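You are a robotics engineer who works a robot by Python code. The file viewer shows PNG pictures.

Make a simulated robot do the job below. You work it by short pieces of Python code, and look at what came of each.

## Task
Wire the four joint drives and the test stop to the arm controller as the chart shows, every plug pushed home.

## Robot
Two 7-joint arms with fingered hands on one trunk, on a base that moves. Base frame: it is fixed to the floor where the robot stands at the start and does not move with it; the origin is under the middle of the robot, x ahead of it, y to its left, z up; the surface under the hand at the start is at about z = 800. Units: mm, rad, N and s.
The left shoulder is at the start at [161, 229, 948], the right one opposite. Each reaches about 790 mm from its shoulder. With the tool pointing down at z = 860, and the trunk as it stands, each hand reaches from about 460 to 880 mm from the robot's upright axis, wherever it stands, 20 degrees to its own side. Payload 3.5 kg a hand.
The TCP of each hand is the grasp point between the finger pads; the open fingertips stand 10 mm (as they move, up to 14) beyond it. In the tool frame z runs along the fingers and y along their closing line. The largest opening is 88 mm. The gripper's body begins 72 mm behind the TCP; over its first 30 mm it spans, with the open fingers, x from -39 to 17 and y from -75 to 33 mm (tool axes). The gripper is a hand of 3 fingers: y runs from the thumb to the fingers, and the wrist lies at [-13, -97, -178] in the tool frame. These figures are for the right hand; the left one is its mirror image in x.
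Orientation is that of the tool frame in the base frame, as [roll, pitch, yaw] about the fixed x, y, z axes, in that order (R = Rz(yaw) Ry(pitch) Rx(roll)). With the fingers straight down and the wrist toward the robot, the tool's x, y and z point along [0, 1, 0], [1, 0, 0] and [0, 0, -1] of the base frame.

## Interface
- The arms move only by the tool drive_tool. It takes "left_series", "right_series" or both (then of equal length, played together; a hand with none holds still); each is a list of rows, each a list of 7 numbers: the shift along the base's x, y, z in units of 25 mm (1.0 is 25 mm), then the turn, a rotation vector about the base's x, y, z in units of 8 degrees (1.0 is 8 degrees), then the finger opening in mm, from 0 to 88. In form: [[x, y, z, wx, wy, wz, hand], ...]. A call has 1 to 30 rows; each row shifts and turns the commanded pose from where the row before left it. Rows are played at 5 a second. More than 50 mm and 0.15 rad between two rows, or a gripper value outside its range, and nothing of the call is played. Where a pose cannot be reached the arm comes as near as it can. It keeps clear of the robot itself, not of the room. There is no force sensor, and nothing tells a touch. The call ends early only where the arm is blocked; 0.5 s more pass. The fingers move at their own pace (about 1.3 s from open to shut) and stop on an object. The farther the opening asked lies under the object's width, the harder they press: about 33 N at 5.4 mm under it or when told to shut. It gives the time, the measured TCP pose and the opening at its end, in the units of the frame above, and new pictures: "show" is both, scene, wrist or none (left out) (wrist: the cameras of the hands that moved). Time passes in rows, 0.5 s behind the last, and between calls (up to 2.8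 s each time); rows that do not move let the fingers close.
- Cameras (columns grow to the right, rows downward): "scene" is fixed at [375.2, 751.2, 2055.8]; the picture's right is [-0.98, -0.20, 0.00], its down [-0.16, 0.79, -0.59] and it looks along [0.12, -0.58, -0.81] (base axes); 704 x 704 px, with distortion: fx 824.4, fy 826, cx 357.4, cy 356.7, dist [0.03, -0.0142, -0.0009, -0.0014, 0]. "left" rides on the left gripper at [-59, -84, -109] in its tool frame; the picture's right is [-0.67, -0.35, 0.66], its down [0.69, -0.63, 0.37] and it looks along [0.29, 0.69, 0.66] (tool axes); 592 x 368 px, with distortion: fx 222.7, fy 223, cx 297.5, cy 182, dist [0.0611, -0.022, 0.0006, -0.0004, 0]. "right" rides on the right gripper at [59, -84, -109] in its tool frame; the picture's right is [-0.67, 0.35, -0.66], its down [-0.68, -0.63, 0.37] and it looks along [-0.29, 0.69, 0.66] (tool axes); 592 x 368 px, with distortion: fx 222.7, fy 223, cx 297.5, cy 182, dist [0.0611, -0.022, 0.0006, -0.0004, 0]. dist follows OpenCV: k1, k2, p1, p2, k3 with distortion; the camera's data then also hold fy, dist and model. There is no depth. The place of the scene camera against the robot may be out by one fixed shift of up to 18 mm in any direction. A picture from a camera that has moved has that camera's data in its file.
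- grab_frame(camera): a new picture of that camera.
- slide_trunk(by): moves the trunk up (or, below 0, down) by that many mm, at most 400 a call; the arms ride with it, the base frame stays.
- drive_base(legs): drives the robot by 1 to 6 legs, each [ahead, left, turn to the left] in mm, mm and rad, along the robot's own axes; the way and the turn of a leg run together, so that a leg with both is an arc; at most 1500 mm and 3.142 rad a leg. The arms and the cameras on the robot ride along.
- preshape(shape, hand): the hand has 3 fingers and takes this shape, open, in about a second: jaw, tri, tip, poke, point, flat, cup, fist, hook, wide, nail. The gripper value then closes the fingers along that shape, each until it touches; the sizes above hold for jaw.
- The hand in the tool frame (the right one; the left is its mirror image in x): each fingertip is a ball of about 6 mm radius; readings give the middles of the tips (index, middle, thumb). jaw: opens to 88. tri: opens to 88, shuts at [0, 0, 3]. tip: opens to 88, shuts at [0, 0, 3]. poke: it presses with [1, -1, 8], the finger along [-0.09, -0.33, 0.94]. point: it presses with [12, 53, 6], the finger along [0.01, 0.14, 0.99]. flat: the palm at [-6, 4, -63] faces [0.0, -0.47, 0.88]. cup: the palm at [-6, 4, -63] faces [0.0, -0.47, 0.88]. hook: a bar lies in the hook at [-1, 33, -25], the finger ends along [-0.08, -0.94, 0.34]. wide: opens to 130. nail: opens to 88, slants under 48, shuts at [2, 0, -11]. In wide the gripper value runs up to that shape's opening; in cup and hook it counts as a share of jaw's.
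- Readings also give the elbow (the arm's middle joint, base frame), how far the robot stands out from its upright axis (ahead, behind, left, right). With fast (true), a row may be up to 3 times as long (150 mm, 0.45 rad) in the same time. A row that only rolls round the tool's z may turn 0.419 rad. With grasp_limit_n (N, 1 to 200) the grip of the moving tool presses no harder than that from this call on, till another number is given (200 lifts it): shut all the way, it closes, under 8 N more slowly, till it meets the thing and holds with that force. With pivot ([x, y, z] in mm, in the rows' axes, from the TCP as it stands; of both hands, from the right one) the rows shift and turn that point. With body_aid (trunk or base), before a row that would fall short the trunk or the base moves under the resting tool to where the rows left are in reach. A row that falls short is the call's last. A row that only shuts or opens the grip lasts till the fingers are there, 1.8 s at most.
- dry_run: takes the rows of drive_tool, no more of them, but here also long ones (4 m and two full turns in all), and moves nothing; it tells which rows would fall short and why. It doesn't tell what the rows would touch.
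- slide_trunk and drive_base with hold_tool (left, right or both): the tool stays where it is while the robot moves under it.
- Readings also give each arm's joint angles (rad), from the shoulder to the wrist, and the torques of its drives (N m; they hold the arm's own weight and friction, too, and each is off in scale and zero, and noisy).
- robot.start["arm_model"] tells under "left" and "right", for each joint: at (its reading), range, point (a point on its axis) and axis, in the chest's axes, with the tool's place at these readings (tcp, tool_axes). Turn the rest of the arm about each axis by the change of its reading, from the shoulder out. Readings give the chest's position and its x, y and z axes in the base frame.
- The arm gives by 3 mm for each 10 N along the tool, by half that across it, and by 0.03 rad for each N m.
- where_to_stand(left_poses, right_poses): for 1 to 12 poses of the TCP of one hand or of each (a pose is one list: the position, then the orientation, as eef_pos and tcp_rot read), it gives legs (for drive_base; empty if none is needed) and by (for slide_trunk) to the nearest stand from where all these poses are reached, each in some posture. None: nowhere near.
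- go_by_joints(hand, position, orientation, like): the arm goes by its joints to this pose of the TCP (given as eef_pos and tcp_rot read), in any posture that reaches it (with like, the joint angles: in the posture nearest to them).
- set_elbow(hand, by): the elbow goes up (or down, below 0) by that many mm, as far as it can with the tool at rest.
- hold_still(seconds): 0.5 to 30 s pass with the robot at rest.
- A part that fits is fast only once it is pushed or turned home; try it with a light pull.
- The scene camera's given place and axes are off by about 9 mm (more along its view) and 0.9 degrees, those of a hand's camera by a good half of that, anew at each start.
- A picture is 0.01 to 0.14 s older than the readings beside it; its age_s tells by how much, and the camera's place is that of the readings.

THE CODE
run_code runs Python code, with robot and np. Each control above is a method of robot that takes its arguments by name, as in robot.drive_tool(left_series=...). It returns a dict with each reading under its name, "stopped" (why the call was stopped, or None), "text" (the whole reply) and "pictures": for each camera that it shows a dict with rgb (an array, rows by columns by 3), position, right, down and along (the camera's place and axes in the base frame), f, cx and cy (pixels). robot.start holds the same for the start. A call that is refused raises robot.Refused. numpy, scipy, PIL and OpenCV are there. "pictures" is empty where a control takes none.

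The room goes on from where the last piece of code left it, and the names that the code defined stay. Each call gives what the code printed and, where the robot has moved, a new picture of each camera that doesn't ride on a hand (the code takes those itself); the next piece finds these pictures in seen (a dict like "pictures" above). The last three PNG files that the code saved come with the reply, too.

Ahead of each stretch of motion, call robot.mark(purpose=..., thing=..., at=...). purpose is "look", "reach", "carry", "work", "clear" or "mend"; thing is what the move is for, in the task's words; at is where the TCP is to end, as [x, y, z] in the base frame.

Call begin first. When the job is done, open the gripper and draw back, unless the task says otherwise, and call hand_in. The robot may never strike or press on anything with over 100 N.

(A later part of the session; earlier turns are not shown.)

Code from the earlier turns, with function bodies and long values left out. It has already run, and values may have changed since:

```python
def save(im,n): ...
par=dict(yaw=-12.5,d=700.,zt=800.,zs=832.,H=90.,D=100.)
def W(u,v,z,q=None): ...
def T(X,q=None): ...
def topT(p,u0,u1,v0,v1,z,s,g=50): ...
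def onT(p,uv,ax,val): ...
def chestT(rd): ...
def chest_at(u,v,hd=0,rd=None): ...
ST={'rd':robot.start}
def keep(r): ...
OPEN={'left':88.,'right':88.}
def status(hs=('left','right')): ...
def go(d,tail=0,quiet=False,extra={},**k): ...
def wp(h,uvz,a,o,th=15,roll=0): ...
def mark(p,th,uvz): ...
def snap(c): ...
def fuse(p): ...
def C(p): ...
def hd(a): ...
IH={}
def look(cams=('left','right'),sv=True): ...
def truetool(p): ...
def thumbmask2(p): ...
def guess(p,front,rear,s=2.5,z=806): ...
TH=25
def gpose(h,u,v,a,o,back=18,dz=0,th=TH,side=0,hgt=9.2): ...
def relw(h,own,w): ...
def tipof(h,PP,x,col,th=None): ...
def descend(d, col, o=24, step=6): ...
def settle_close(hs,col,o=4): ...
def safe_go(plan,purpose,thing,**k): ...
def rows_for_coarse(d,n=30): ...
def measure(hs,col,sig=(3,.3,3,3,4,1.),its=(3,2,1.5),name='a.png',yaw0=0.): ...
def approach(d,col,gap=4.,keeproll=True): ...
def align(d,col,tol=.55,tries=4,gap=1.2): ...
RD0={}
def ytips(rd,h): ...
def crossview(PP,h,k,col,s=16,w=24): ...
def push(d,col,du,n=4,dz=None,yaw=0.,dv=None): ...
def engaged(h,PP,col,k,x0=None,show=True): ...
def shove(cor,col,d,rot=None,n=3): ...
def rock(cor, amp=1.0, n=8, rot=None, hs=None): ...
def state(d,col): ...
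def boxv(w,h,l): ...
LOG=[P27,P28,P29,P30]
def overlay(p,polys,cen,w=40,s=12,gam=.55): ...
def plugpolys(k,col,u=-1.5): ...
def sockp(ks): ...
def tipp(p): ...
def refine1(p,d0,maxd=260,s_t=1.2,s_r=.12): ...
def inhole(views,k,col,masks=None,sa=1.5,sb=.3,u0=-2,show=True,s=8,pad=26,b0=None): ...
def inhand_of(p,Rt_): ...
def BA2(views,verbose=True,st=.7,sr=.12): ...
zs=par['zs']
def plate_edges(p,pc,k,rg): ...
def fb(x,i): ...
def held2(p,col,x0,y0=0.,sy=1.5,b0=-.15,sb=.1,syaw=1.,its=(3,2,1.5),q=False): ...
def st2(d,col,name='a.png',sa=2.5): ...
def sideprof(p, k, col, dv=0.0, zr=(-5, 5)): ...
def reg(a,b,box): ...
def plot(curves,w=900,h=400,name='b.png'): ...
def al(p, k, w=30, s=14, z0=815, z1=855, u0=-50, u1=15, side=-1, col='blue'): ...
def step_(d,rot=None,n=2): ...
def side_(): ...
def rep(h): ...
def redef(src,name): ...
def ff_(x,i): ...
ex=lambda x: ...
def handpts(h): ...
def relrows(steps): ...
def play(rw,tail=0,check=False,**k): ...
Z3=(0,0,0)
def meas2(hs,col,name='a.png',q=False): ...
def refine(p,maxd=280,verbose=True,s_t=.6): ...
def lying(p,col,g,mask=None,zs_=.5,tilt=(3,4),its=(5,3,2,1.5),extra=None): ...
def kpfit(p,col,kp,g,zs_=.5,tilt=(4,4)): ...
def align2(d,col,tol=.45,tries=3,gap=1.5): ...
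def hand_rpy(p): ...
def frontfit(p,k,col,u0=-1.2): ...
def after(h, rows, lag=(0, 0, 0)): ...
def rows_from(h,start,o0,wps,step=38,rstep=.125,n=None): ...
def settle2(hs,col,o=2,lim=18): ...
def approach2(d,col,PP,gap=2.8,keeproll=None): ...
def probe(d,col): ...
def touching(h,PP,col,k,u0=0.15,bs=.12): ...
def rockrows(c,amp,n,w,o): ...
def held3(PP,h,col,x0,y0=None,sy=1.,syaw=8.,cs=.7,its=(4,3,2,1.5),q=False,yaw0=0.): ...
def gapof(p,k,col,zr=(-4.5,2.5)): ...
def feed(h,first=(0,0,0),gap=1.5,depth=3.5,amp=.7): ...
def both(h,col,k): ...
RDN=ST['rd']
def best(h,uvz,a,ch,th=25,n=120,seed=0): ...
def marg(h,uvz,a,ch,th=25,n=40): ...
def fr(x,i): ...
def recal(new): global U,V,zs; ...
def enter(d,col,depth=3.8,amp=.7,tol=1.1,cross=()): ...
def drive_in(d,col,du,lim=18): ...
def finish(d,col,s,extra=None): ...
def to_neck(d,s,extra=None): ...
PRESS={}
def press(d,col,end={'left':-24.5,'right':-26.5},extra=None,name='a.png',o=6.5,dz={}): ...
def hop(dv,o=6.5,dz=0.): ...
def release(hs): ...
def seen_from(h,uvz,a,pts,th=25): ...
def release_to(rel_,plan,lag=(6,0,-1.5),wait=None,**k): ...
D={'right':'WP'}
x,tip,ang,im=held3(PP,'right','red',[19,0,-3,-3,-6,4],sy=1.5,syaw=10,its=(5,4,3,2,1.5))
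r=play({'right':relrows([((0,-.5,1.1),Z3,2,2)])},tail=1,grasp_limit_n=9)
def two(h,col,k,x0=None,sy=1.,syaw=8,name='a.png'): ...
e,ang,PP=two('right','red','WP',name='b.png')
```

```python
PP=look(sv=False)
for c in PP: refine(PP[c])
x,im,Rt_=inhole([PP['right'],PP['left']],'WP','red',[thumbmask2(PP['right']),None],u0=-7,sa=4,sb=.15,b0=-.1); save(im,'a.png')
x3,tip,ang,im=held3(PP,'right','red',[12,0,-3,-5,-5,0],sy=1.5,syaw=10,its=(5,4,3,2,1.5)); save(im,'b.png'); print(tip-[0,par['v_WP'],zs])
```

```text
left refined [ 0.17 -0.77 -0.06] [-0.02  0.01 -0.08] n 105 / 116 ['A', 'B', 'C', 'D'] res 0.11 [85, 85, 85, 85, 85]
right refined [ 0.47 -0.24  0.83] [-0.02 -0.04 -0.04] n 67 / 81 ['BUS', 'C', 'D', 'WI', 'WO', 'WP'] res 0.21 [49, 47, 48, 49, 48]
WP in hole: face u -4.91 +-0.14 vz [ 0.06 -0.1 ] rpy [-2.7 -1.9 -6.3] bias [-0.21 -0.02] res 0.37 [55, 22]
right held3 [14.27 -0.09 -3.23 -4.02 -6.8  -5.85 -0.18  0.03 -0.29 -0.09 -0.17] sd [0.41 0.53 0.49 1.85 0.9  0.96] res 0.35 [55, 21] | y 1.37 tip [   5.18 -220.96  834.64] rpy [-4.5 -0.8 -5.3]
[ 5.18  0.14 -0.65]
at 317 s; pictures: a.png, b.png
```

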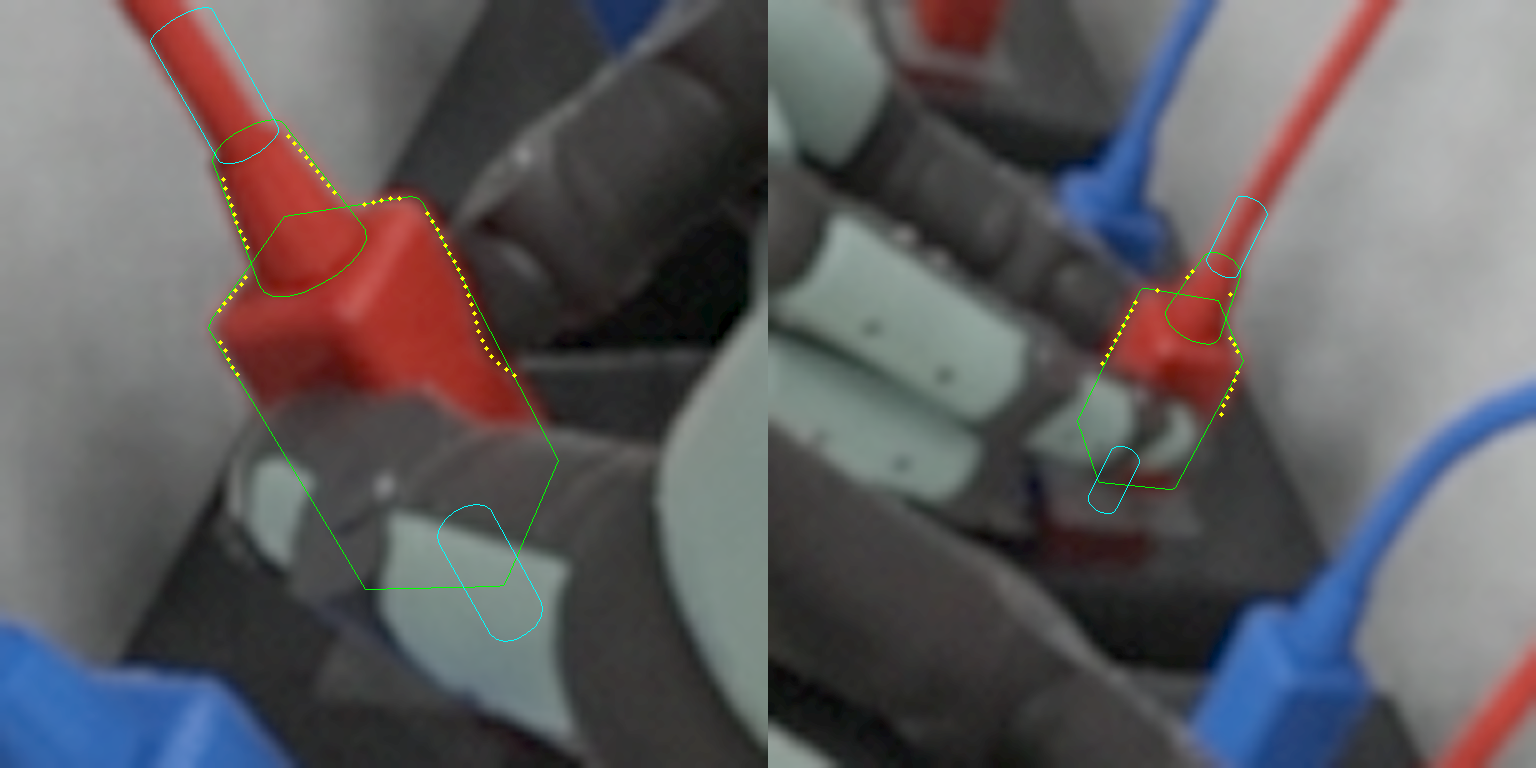

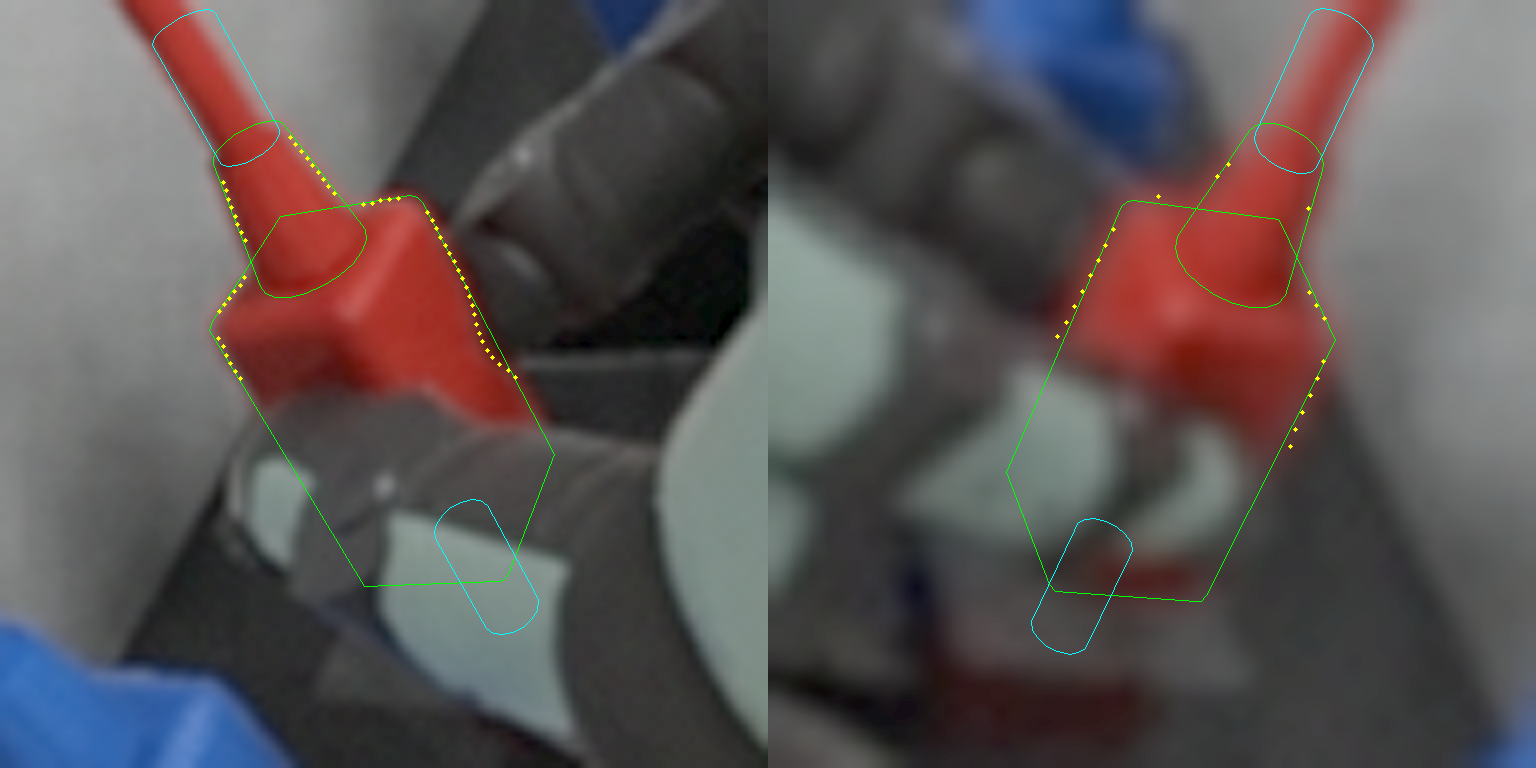

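```python
LOG.append(PP); s={'right':(x,np.array([13.,-.4,-1.3]),x3[:6])}
to_neck(D,s)
PP=look(sv=False)
for c in PP: refine(PP[c],verbose=False)
x,im,Rt_=inhole([PP['right'],PP['left']],'WP','red',[thumbmask2(PP['right']),None],u0=-5,sa=4,sb=.15,b0=-.1); save(im,'a.png'); print(T(truetool(PP['right'])[1]))
```

```text
WP in hole: face u -5.10 +-0.25 vz [ 0.13 -0.05] rpy [-0.8 -3.2 -3.4] bias [0.   0.04] res 0.12 [25, 28]
[ -42.86 -221.23  839.35]
at 320 s; pictures: scene, a.png
```

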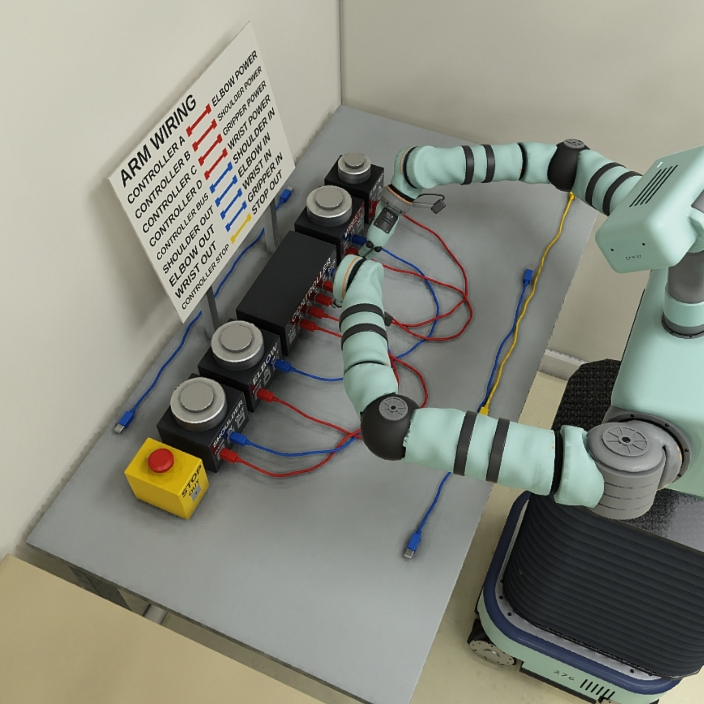

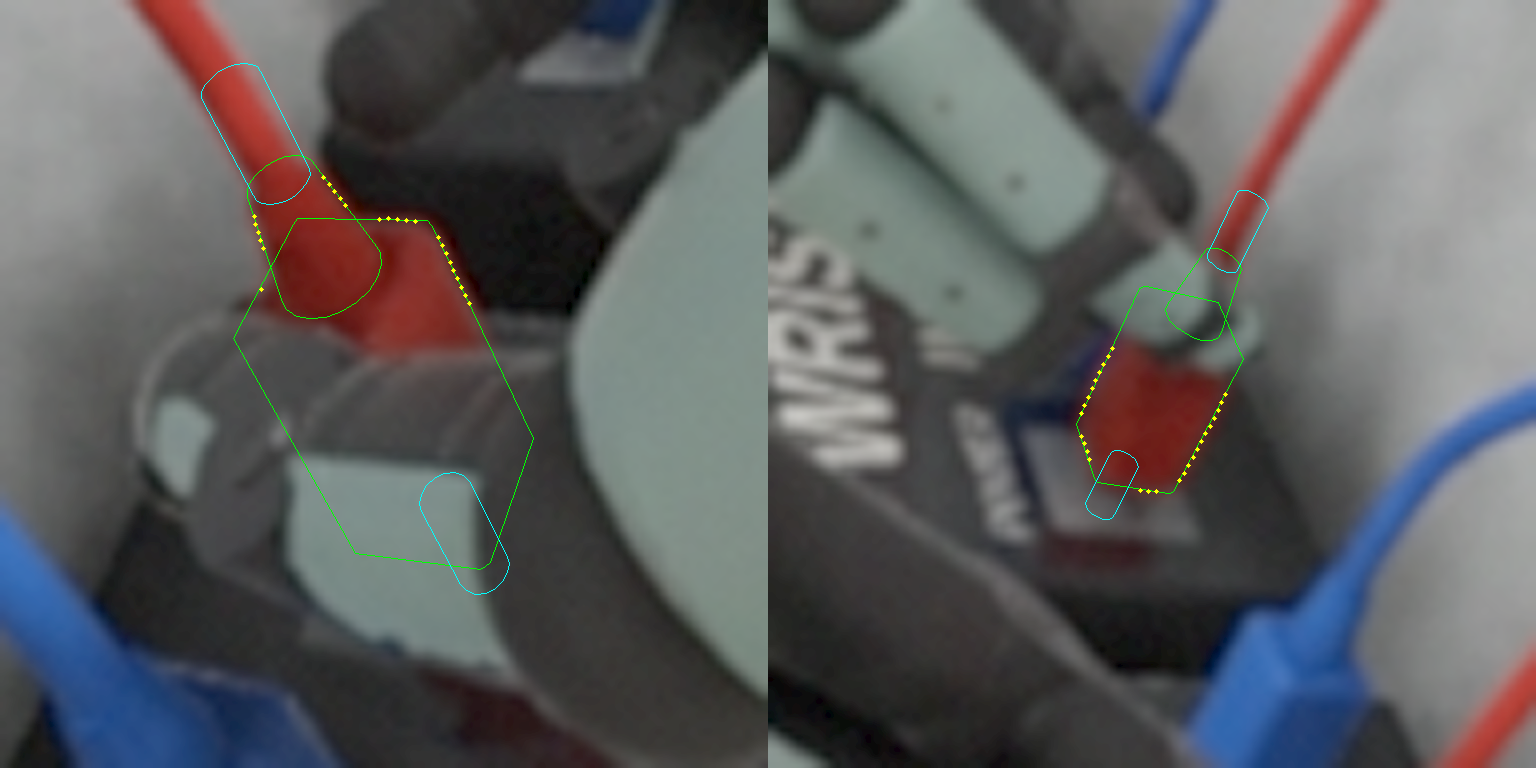

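```python
out=press(D,'red',name='b.png',dz={'right':-.5}); print(out)
PP=look(sv=False)
for c in PP: refine(PP[c],verbose=False)
x,im,Rt_=inhole([PP['left']],'WP','red',[None],u0=-1,sa=2,sb=.1,b0=0); save(im,'a.png')
```

```text
right at [ -42.8 -221.2  839.4] off [ 0.   0.1 -1.3]
   F [23.8 -4.  -2.9] tcp [ -33.2 -219.8  840.2] [1.4, 5.2, 3.3] [3.1, -8.9, 1.4] 4.0
WP in hole: face u -1.00 +-0.42 vz [-0.19 -0.22] rpy [ 1.8 -0.3  0.5] bias [-0.03] res 0.4 [20]
    gap WP -1.48
{'right': np.float64(-1.0029918328617518)}
WP in hole: face u -1.56 +-0.45 vz [ 0.05 -0.11] rpy [-0.8 -1.9 -1.3] bias [0.06] res 0.15 [31]
at 322 s; pictures: scene, b.png, a.png
```

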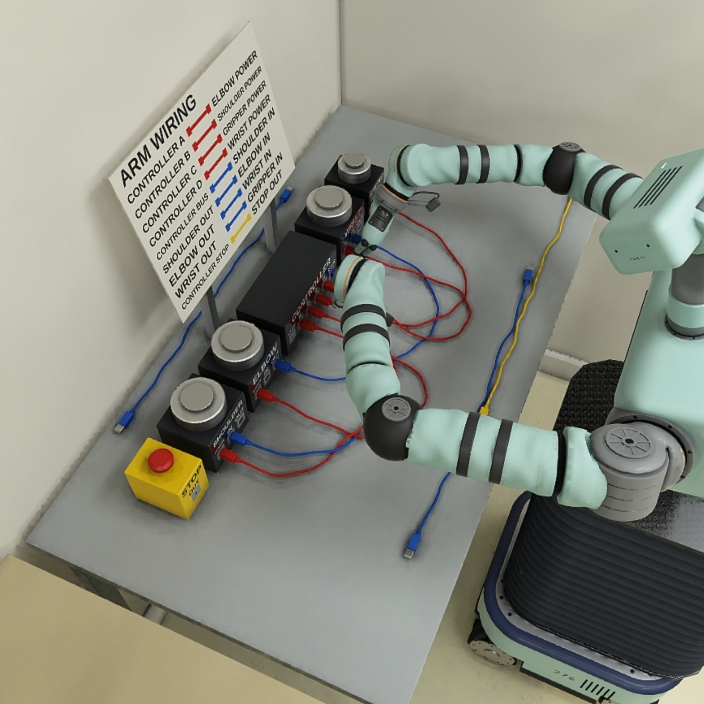

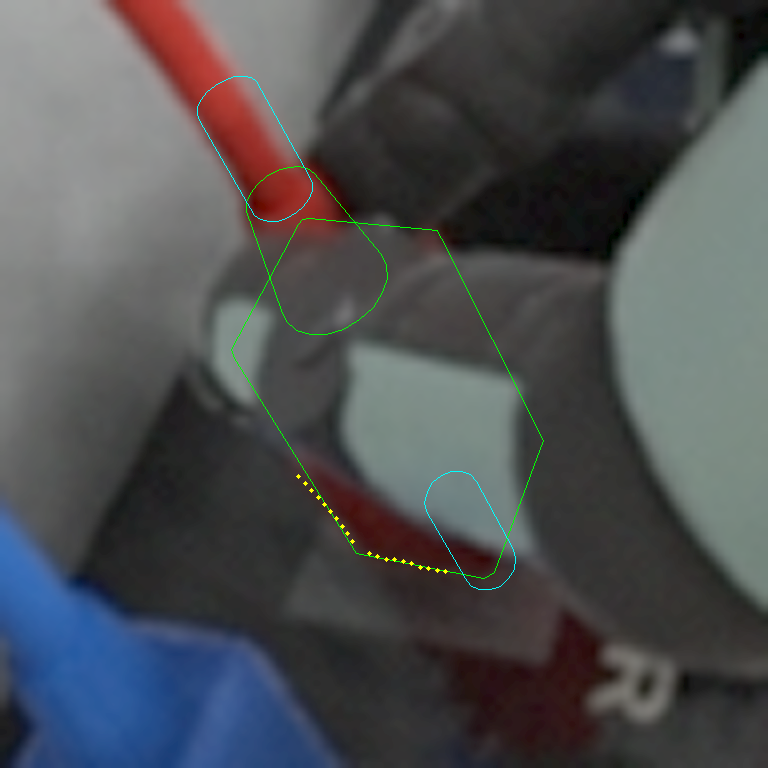

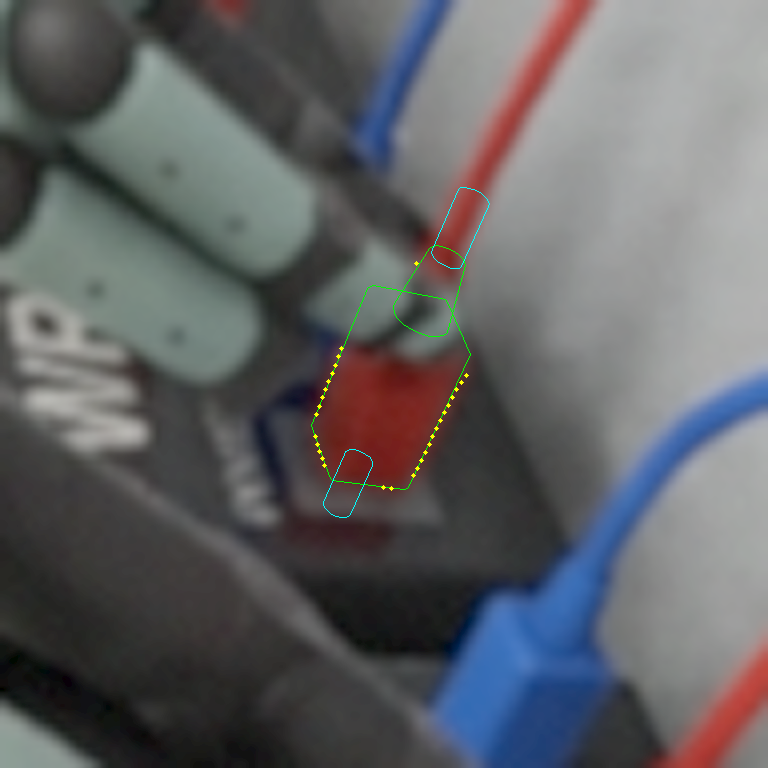

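```python
COL={k:('red' if k in('A','B','C','D','SP','EP','WP','GP') else 'yellow' if k in('CS','STOP') else 'blue') for k in 'A B C D SP EP WP GP BUS SI SO EI EO WI WO GI CS STOP'.split()}
ims=[]
for k,p in PRESS.items():
    x,im=frontfit(p,k,COL[k]); print('    ',k,p['cam'],gapof(p,k,COL[k]),'tcp',T(truetool(p)[1]).round(1),p['rd'][p['cam']+'_fingertips'][0],p['rd'][p['cam']+'_fingertips'][2])
```

```text
C in hole: face u -0.20 +-0.39 vz [0.02 0.01] rpy [-0.3 -0.3 -0.3] bias [-0.04] res 0.09 [26]
     C left -0.89 tcp [-32.4 -88.2 841.8] [-2.3, 3.8, 3.1] [-2.3, -9.1, 1.6]
GP in hole: face u 0.24 +-0.60 vz [0.01 0.03] rpy [ 0.6 -0.   0. ] bias [-0.05] res 0.24 [8]
     GP right -0.6 tcp [ -33.1 -359.   839.3] [0.5, 7.6, 4.6] [2.3, -9.4, 3.0]
B in hole: face u -0.47 +-0.40 vz [0.02 0.04] rpy [-0.1 -0.4 -0.5] bias [-0.02] res 0.24 [26]
     B left -1.15 tcp [-32.9 -53.  839.8] [-1.6, 6.4, 3.3] [-2.6, -9.0, 3.3]
A in hole: face u -0.67 +-0.43 vz [-0.22  0.32] rpy [-1.3  0.1  0.1] bias [-0.08] res 0.43 [26]
     A left -1.69 tcp [-30.  -16.6 834.6] [-5.7, 3.3, 2.0] [-5.8, -3.4, 1.2]
D in hole: face u -0.23 +-0.41 vz [-0.02  0.09] rpy [ 0.9 -0.4 -0.5] bias [-0.03] res 0.31 [28]
     D left -1.03 tcp [ -31.2 -123.4  841.2] [-3.1, 4.2, 3.5] [-4.6, -10.2, 2.1]
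WP in hole: face u -1.00 +-0.42 vz [-0.19 -0.22] rpy [ 1.8 -0.3  0.5] bias [-0.03] res 0.4 [20]
     WP right -1.48 tcp [ -33.2 -219.8  840.2] [1.4, 5.2, 3.3] [3.1, -8.9, 1.4]
at 322 s; pictures: none, as the robot has not moved
```

```python
play({'right':rockrows((1.5,.6,0),.9,6,(0,0,0),4.5)})
p=rep('right'); x,im=frontfit(p,'WP','red'); print(gapof(p,'WP','red')); save(im,'b.png'); PRESS['WP2']=p
pl_=fuse(snap('left')); refine(pl_,verbose=False); x,im,Rt_=inhole([pl_],'WP','red',[None],u0=-1,sa=2,sb=.1,b0=0); save(im,'a.png')
```

```text
F [26.7 -5.  -4. ] tcp [ -32.4 -220.   841.7] [1.4, 5.2, 3.3] [3.1, -8.9, 1.4] 5.5
WP in hole: face u -0.41 +-0.43 vz [-0.09 -0.1 ] rpy [ 1.  -0.1  0.2] bias [-0.04] res 0.17 [16]
-1.16
WP in hole: face u -1.20 +-0.45 vz [ 0.02 -0.04] rpy [-1.3 -0.2 -0.3] bias [0.05] res 0.17 [30]
at 323 s; pictures: scene, b.png, a.png
```

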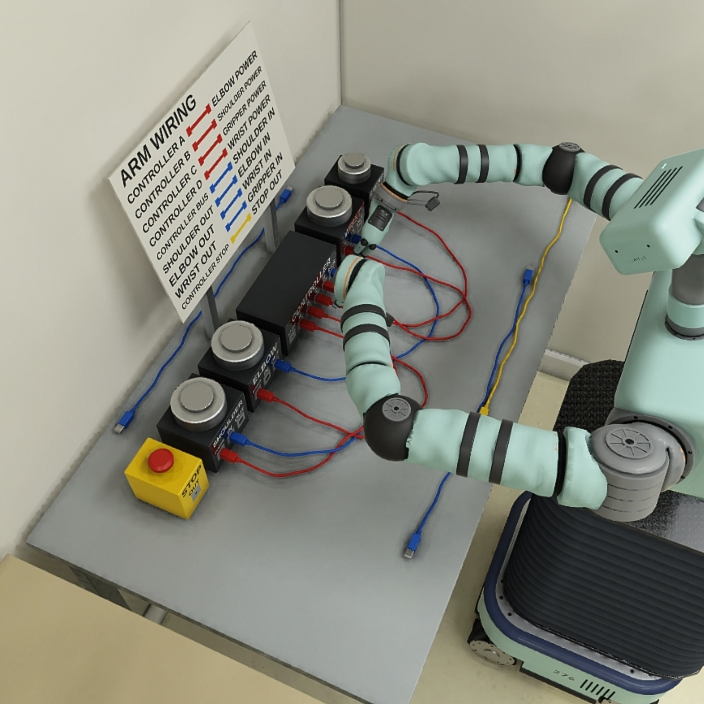

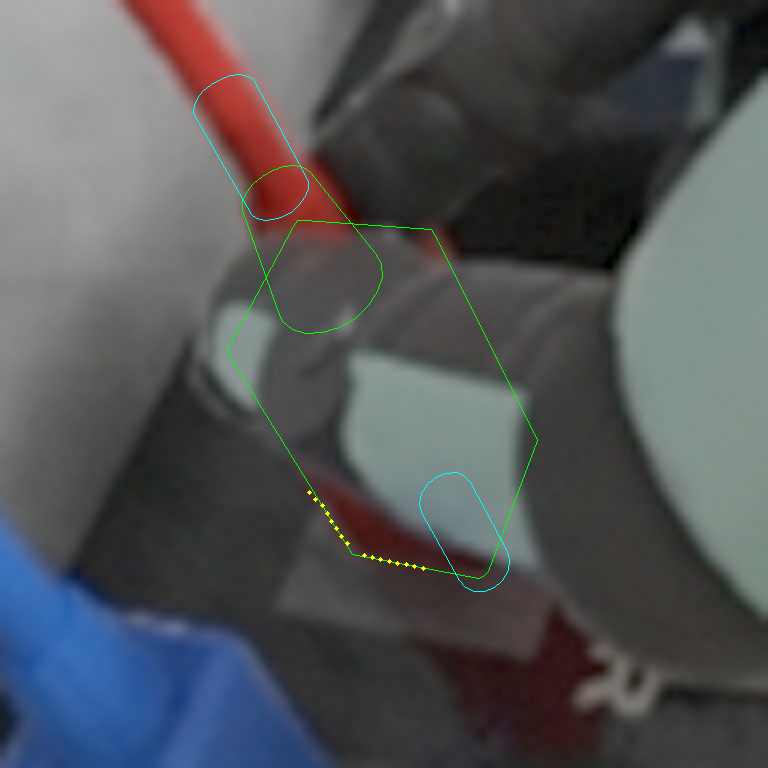

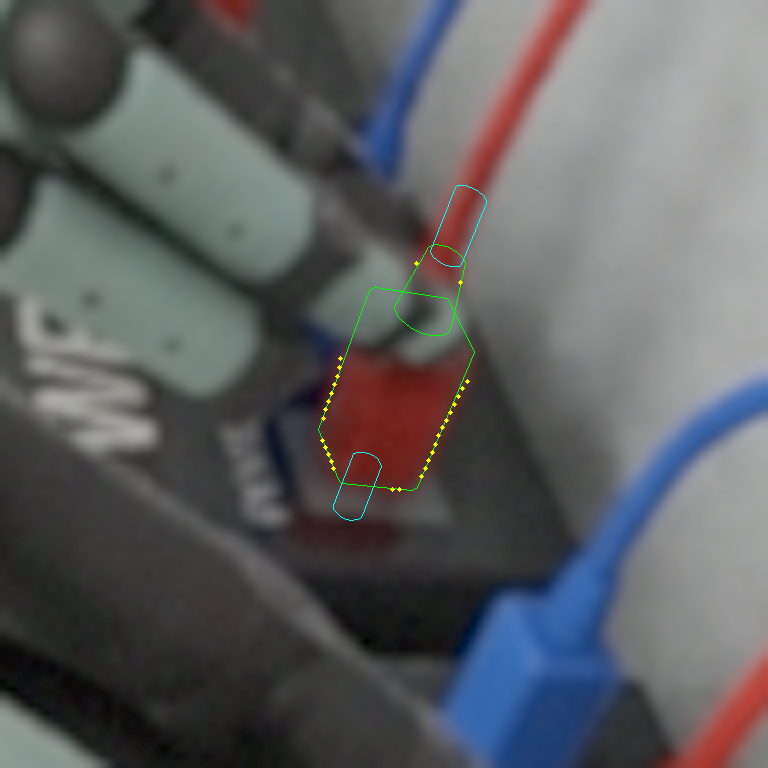

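```python
sc=snap('scene')
save(topT(C(sc),-440,-180,-680,400,805,1.5),'top.png')
ch=chestT(ST['rd']); print(T(ch[1]).round(0),T(chestT(RDN)[1]).round(0))
for bu,bv in [(-696,-40),(-760,-20),(-800,-20),(-850,-20),(-850,30),(-850,80),(-900,60)]:
    c=chest_at(bu,bv,0,RDN); o=[]
    for h,uvz,a in (('left',(-350,280,812),90),('right',(-347,-323,812),-90)):
        m=marg(h,uvz,a,c); o.append(None if m is None else (round(m[0],2),m[1].round(1).tolist(),m[2].round(0).tolist()))
    print(bu,bv,o)
```

```text
[-653.  -38. 1066.] [-635.  -20. 1068.]
-696 -40 [None, None]
-760 -20 [None, (np.float64(0.02), [2.2, 1.2, -2.5, 2.5, 1.0, -1.5, 2.3], [-454.0, -436.0, 1205.0])]
-800 -20 [(np.float64(0.15), [0.6, 1.0, -0.5, 2.4, 1.2, -2.3, 1.6], [-594.0, 452.0, 905.0]), (np.float64(0.17), [0.6, 1.0, -0.4, 2.3, 1.1, -2.3, 1.5], [-598.0, -489.0, 900.0])]
-850 -20 [(np.float64(0.33), [0.7, 1.0, -0.5, 2.2, 1.1, -2.2, 1.4], [-615.0, 439.0, 910.0]), (np.float64(0.35), [0.7, 1.0, -0.5, 2.2, 1.1, -2.2, 1.4], [-617.0, -478.0, 910.0])]
-850 30 [(np.float64(0.34), [0.8, 0.9, -0.6, 2.2, 1.2, -2.4, 1.6], [-582.0, 459.0, 904.0]), (np.float64(0.37), [0.6, 1.1, -0.4, 2.1, 1.1, -2.0, 1.2], [-649.0, -453.0, 921.0])]
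-850 80 [(np.float64(0.37), [1.3, 1.0, -1.2, 2.1, 1.4, -2.2, 2.0], [-515.0, 494.0, 1003.0]), (np.float64(0.43), [0.4, 1.0, -0.1, 2.1, 1.0, -1.8, 1.0], [-680.0, -405.0, 904.0])]
-900 60 [(np.float64(0.56), [1.0, 0.8, -0.7, 2.0, 1.1, -2.3, 1.6], [-593.0, 455.0, 914.0]), (np.float64(0.6), [0.6, 1.0, -0.3, 1.9, 1.0, -1.8, 1.0], [-681.0, -402.0, 903.0])]
at 323 s; pictures: top.png
```

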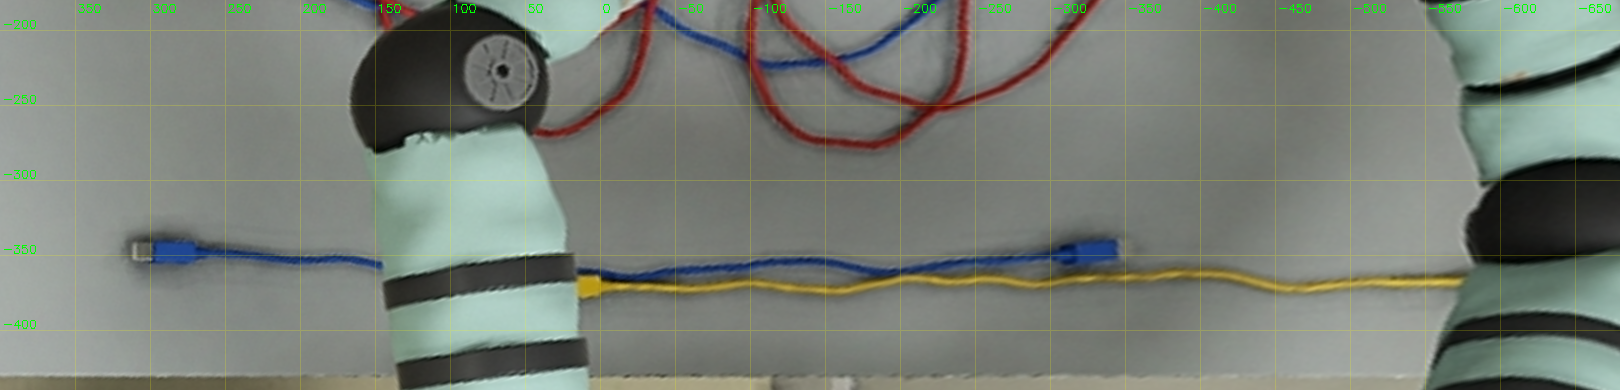

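```python
for bu,bv in [(-885,100),(-885,130)]:
    c=chest_at(bu,bv,0,RDN); o=[]
    for h,uvz,a in (('left',(-348,280,812),90),('right',(-347,-323,812),-90)):
        m=marg(h,uvz,a,c); o.append(None if m is None else (round(m[0],2),m[1].round(1).tolist(),m[2].round(0).tolist()))
    print(bu,bv,o)
for bv in (100,130):
    c=chest_at(-696,bv,0,RDN)
    for h,k in (('left','SO'),('right','EI'),('left','EP'),('right','EP')):
        m=marg(h,(-14,par['v_'+k],840),0,c); print(bv,h,k,None if m is None else (round(m[0],2),m[1].round(1).tolist(),m[2].round(0).tolist()))
du,dv=-189,140
rw=release_to(['right'],{'right':[wp('right',(-110,-350,885),hd(-42),24,TH),wp('right',(-347-du,-323-dv,850),hd(-90),22,TH)],'left':[wp('left',(-110,30,882),hd(48),24,TH),wp('left',(-348-du,280-dv,850),hd(90),24,TH)]},wait=2)
n=max(len(x) for x in rw.values()); rr={h:np.r_[x,np.tile(np.r_[np.zeros(6),x[-1,6]],(n-len(x),1))] for h,x in rw.items()}
print(n,robot.dry_run(**{h+'_series':x.tolist() for h,x in rr.items()})['text'])
print({k:v for k,v in ST['rd'].items() if 'stand' in k or 'out' in k})
```

```text
-885 100 [(np.float64(0.54), [1.3, 0.9, -1.1, 2.0, 1.3, -2.2, 1.9], [-537.0, 488.0, 986.0]), (np.float64(0.59), [0.5, 1.1, -0.2, 1.9, 1.0, -1.7, 0.9], [-695.0, -389.0, 925.0])]
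-885 130 [(np.float64(0.59), [1.4, 0.8, -1.2, 1.9, 1.4, -2.2, 2.0], [-519.0, 493.0, 1002.0]), (np.float64(0.64), [0.5, 1.2, -0.2, 1.9, 1.0, -1.6, 0.8], [-706.0, -372.0, 942.0])]
100 left SO (np.float64(1.06), [1.3, 0.7, -0.7, 1.1, 1.8, -1.3, -0.9], [-330.0, 440.0, 969.0])
100 right EI (np.float64(0.92), [1.6, 0.5, -1.2, 1.0, 1.9, -0.9, -0.8], [-297.0, -165.0, 1031.0])
100 left EP (np.float64(1.02), [1.4, 0.6, -1.0, 1.1, 1.8, -1.1, -0.8], [-312.0, 413.0, 1000.0])
100 right EP (np.float64(0.82), [1.6, 0.4, -1.2, 0.9, 1.9, -0.9, -0.8], [-296.0, -132.0, 1030.0])
130 left SO (np.float64(1.05), [1.4, 0.6, -0.8, 1.1, 1.8, -1.2, -0.8], [-321.0, 459.0, 983.0])
130 right EI (np.float64(0.97), [1.5, 0.6, -1.1, 1.1, 1.9, -1.0, -0.8], [-303.0, -159.0, 1017.0])
130 left EP (np.float64(0.98), [1.5, 0.6, -1.1, 1.1, 1.9, -1.0, -0.8], [-304.0, 423.0, 1014.0])
130 right EP (np.float64(0.91), [1.6, 0.5, -1.2, 1.0, 1.9, -0.9, -0.8], [-297.0, -131.0, 1031.0])
19 every row is in reach
left fingertips at the last pose, as now bent (base frame): [[559.0, 10.0, 845.0], [536.0, 3.0, 887.0], [524.0, 18.0, 846.0]]
right fingertips at the last pose, as now bent (base frame): [[405.0, -575.0, 844.0], [401.0, -560.0, 892.0], [392.0, -570.0, 844.0]]
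{"right joints allow a turn about the tool's z of": [3.84, -3.316], 'stands out': [673.0, 247.0, 348.0, 477.0]}
at 323 s; pictures: scene
```

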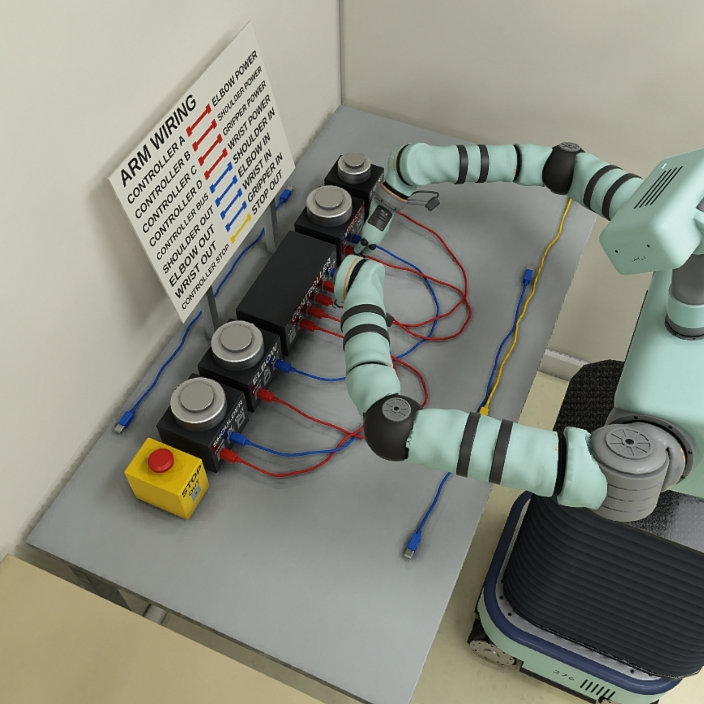

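```python
mark('clear','red plug in wrist power',(-158,-463,850))
r=play(rw,grasp_limit_n=11); status()
def base_to(u,v,purpose,thing,uvz,head=0):
    x,y,a=ST['rd']['robot x, y, heading']; d=(W(u,v,0)-np.array([x,y,0]))[:2]; da=np.radians(par['yaw']+head)-a
    c,s_=np.cos(a+da/2),np.sin(a+da/2); leg=[float(c*d[0]+s_*d[1]),float(-s_*d[0]+c*d[1]),float(da) if abs(da)>.004 else 0.]
    mark(purpose,thing,uvz); r=keep(robot.drive_base(legs=[leg])); x,y,a=r['robot x, y, heading']; print('leg',np.round(leg,3),'base',T([x,y,0]).round(1),round(np.degrees(a)-par['yaw'],2)); return r
```

```text
left T [-157.1  137.4  849.4] open 24.7 elbow [-325.  341. 1108.] q [ 1.76  0.98 -1.59  2.05  1.48 -1.93  2.02]
right T [-157.6 -464.2  847.1] open 22.4 elbow [-492. -561. 1068.] q [ 0.93  1.56 -0.81  2.02  1.17 -1.43  1.19]
at 328 s; pictures: scene
```

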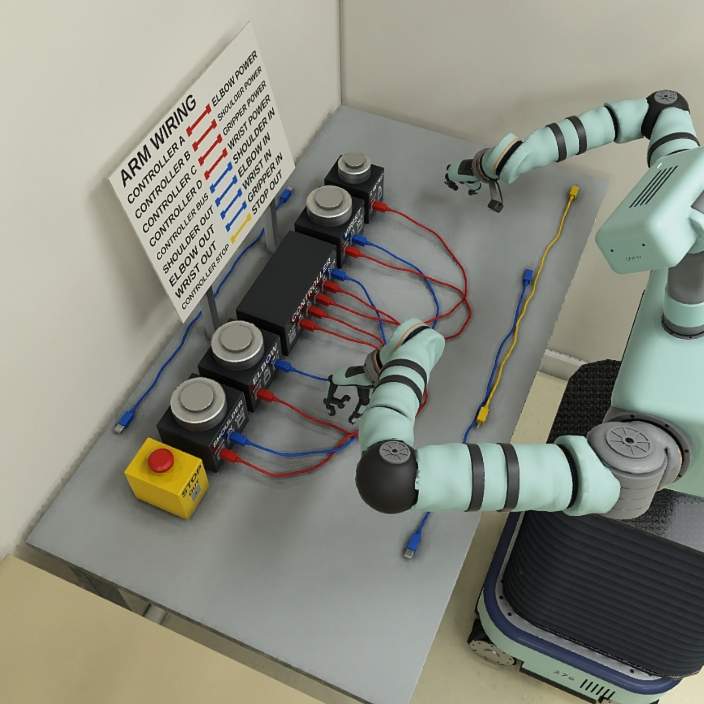

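```python
PV1=look(sv=False)
r=base_to(-886,101,'reach','blue lead for shoulder OUT to elbow IN',(-348,280,850)); status()
PP=look()
```

```text
leg [-190.02  140.88    0.  ] base [-890.8  105.5    0. ] -0.16
left T [-347.5  280.9  849.1] open 24.7 elbow [-515.  486. 1105.] q [ 1.76  0.98 -1.59  2.05  1.48 -1.93  2.02]
right T [-348.  -322.3  848.8] open 22.4 elbow [-682. -417. 1069.] q [ 0.93  1.56 -0.81  2.02  1.17 -1.43  1.19]
at 330 s; pictures: scene, left.png, right.png
```

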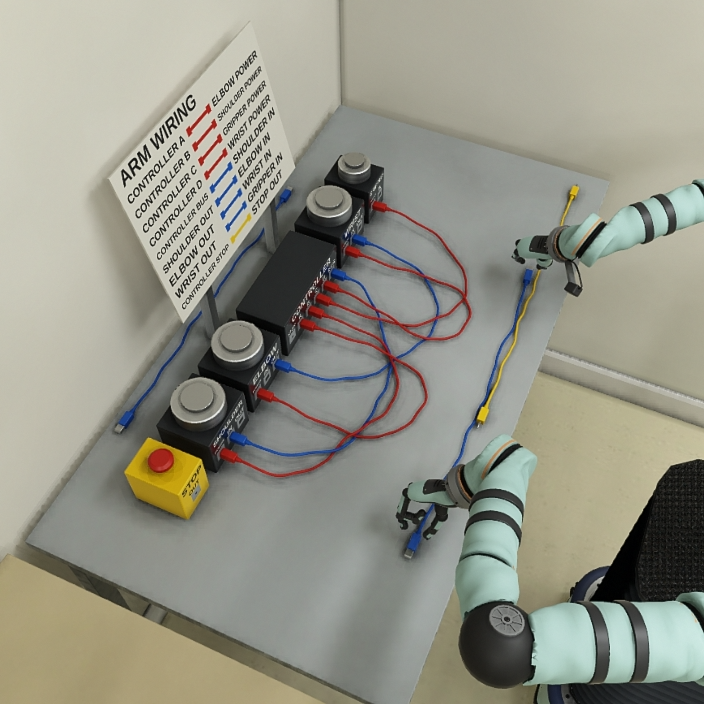

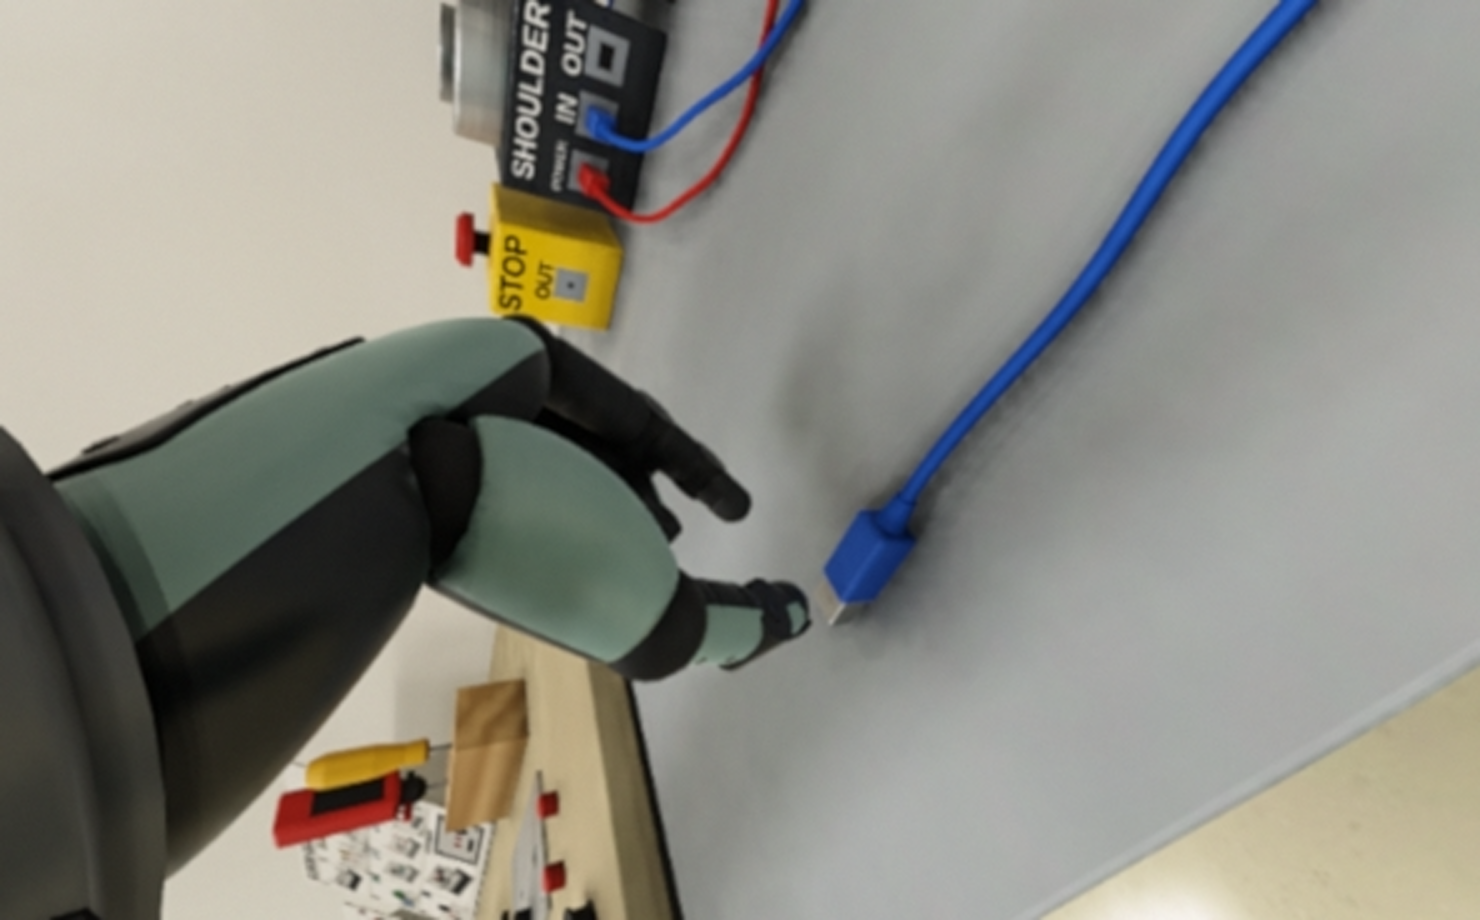

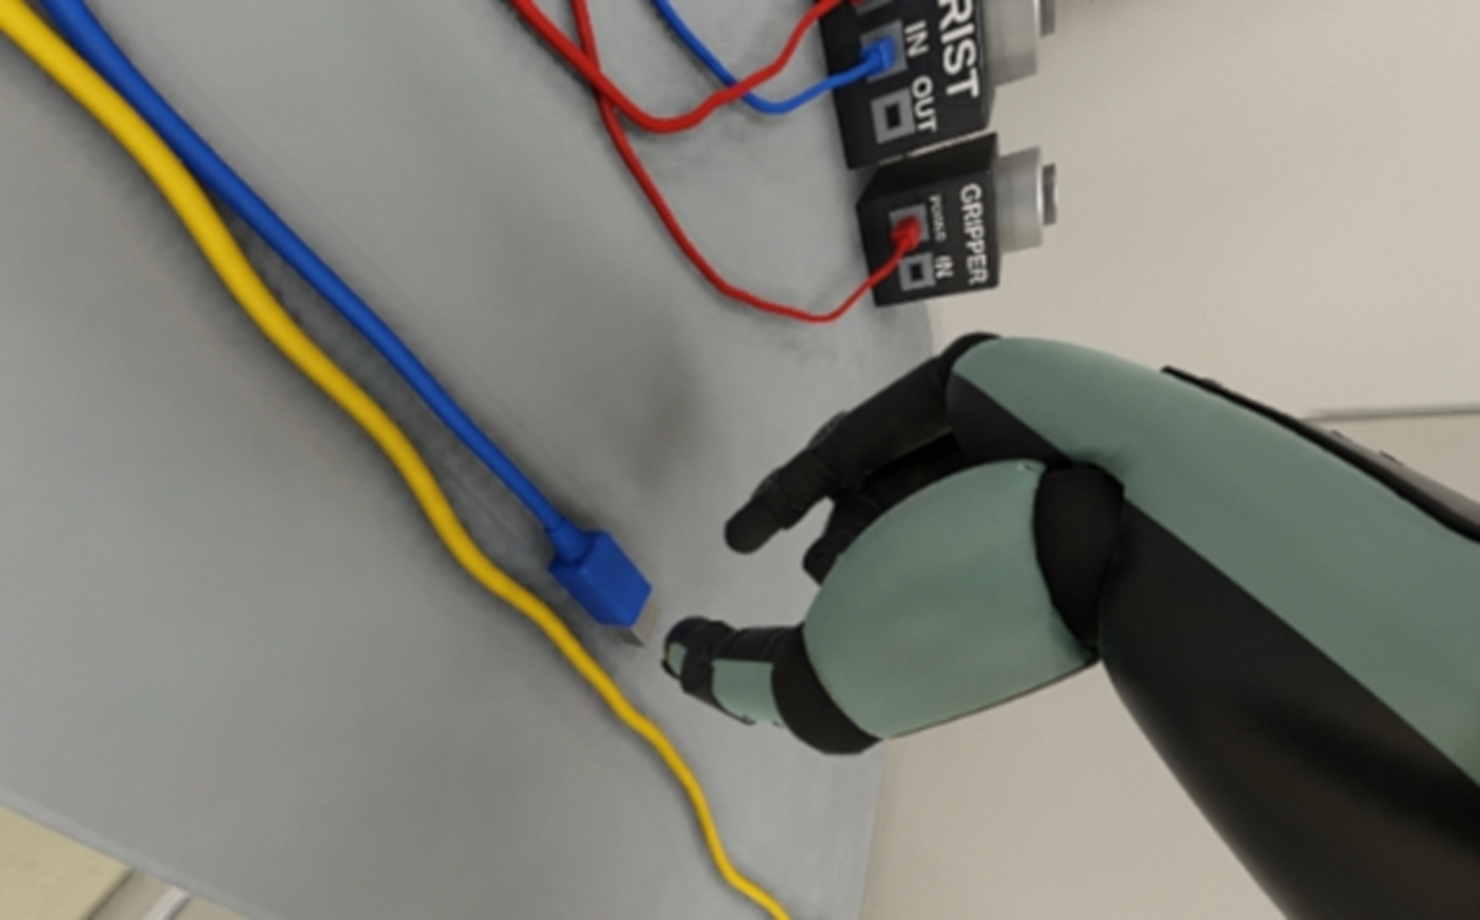

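```python
for c in PP: refine(PP[c],maxd=500)
xl,im1=lying(PP['left'],'blue',guess(PP['left'],(845,590),(888,530),z=807),tilt=(1,1))
xr,im2=lying(PP['right'],'blue',guess(PP['right'],(635,605),(578,552),z=807),tilt=(1,1)); save(np.hstack([im1,im2]),'a.png')
for px in [(440,515),(480,568),(525,603),(560,635),(600,682),(640,722)]: print(onT(C(PP['right']),np.array(px)/2.5,2,802.3).round(1))
```

```text
left refined [-0.02 -0.08  0.04] [ 0.01 -0.01 -0.02] n 116 / 116 ['SI', 'SO', 'SP'] res 0.1 [88, 88, 88, 88, 88]
right refined [ 0.07 -0.03 -0.16] [-0.03  0.04  0.02] n 174 / 174 ['GI', 'GP', 'WI', 'WO', 'WP'] res 0.14 [138, 138, 138, 138, 138]
blue lying [-348.53  299.66   88.69    0.2     0.45    0.5 ] sd [0.3  0.38 0.68 0.38 0.93 0.85] res 0.11 65 max u -342.2
blue lying [-347.51 -340.1   -84.71    0.2    -0.34    0.32] sd [0.26 0.37 0.53 0.39 0.84 0.83] res 0.08 69 max u -340.4
[-368.3 -282.8  802.3]
[-369.4 -298.5  802.3]
[-366.9 -314.3  802.3]
[-365.3 -329.6  802.3]
[-365.1 -352.   802.3]
[-363.3 -376.9  802.3]
at 330 s; pictures: a.png
```

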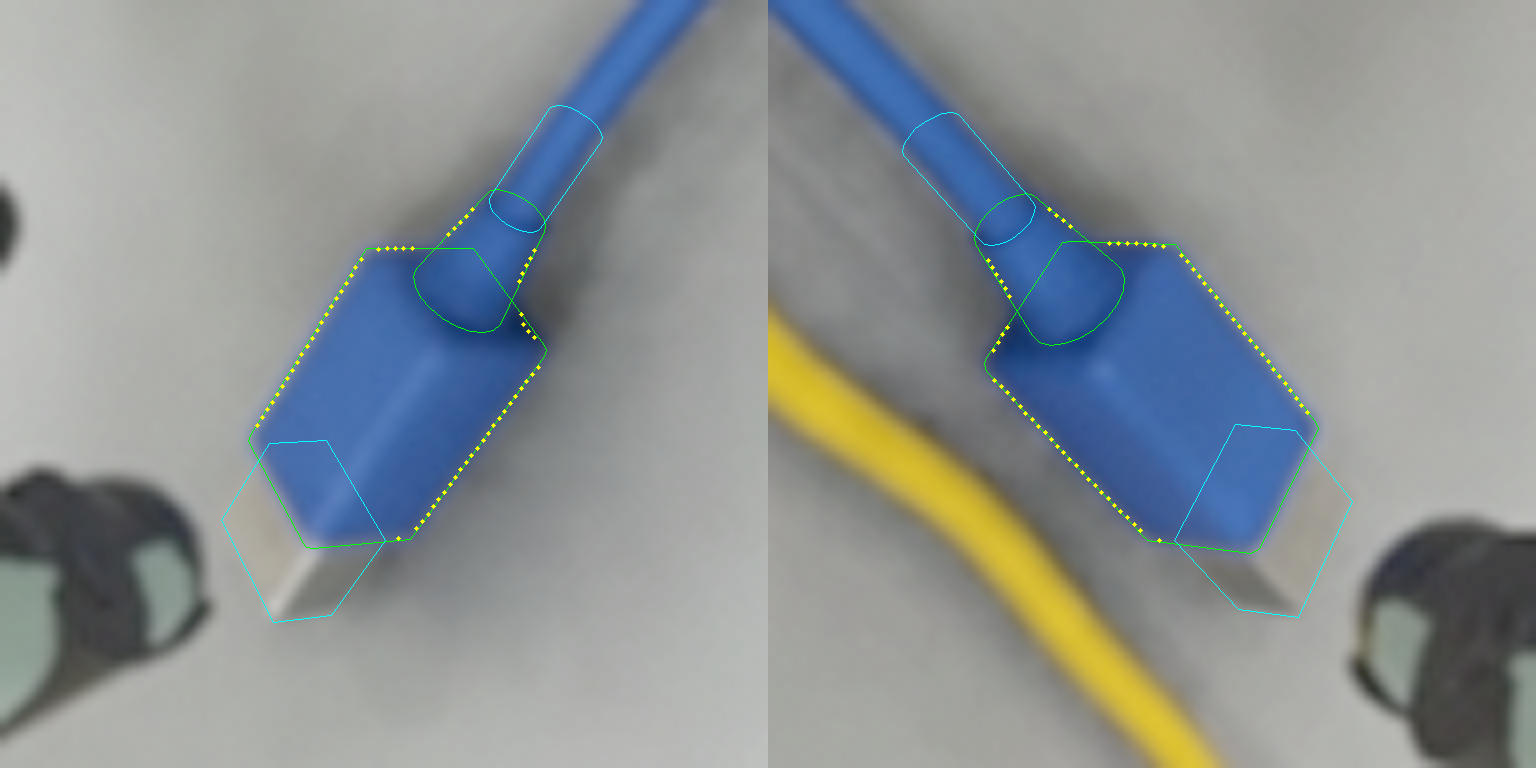

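```python
mark('reach','blue lead for shoulder OUT to elbow IN',(-349,281,812))
OPEN['left']=24.; OPEN['right']=19.
pl={h:[relw(h,PP[h],gpose(h,*g[:3],OPEN[h],dz=18,hgt=11.5,back=18.5)),relw(h,PP[h],gpose(h,*g[:3],OPEN[h],hgt=11.5,back=18.5))] for h,g in (('left',xl),('right',xr))}
go(pl,step=7)
r=settle2(['left','right'],'blue',lim=12)
```

```text
left T [-347.3  280.7  810.8] open 24.7 elbow [-510.  477. 1082.] q [ 1.68  0.95 -1.61  2.02  1.37 -1.89  2.02]
right T [-348.5 -321.7  811.8] open 18.8 elbow [-684. -421. 1055.] q [ 0.84  1.54 -0.83  2.    1.04 -1.26  1.1 ]
  err left [ 0.8 -0.7 -0.9] [ 0.2 -0.1  0.4]
  err right [ 0.1 -0.2  0.5] [0.1 0.1 0. ]
left held [18.22  1.35 -3.12 -0.23  0.59  0.65  0.    0.    0.   -0.13 -0.25] sd [0.77 0.54 0.43 1.93 1.17 1.44] res 0.11 [43] | tip [-348.93  310.74  806.75] rpy [-0.2  0.4 89.7]
   off [-0.3  1.3  1.8] rpy in hand [-0.2  0.6  0.6] tcp z 809.9
right held [17.88 -1.03 -5.12 -0.55  1.2   0.53  0.    0.    0.   -0.03 -0.25] sd [0.72 0.46 0.42 1.33 1.12 1.21] res 0.14 [59] | tip [-346.36 -350.94  806.63] rpy [ -0.7   1.3 -84.1]
   off [-0.6 -1.  -0.2] rpy in hand [-0.6  1.2  0.5] tcp z 812.1
left 11.7 [[-1.1, 10.4, 3.4], [6.7, -3.4, -44.5], [-0.3, -11.4, 1.8]]
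right 4.3 [[4.7, 9.1, 4.7], [-8.3, -3.7, -45.7], [-2.5, -11.2, 3.2]]
at 334 s; pictures: scene, a.png
```

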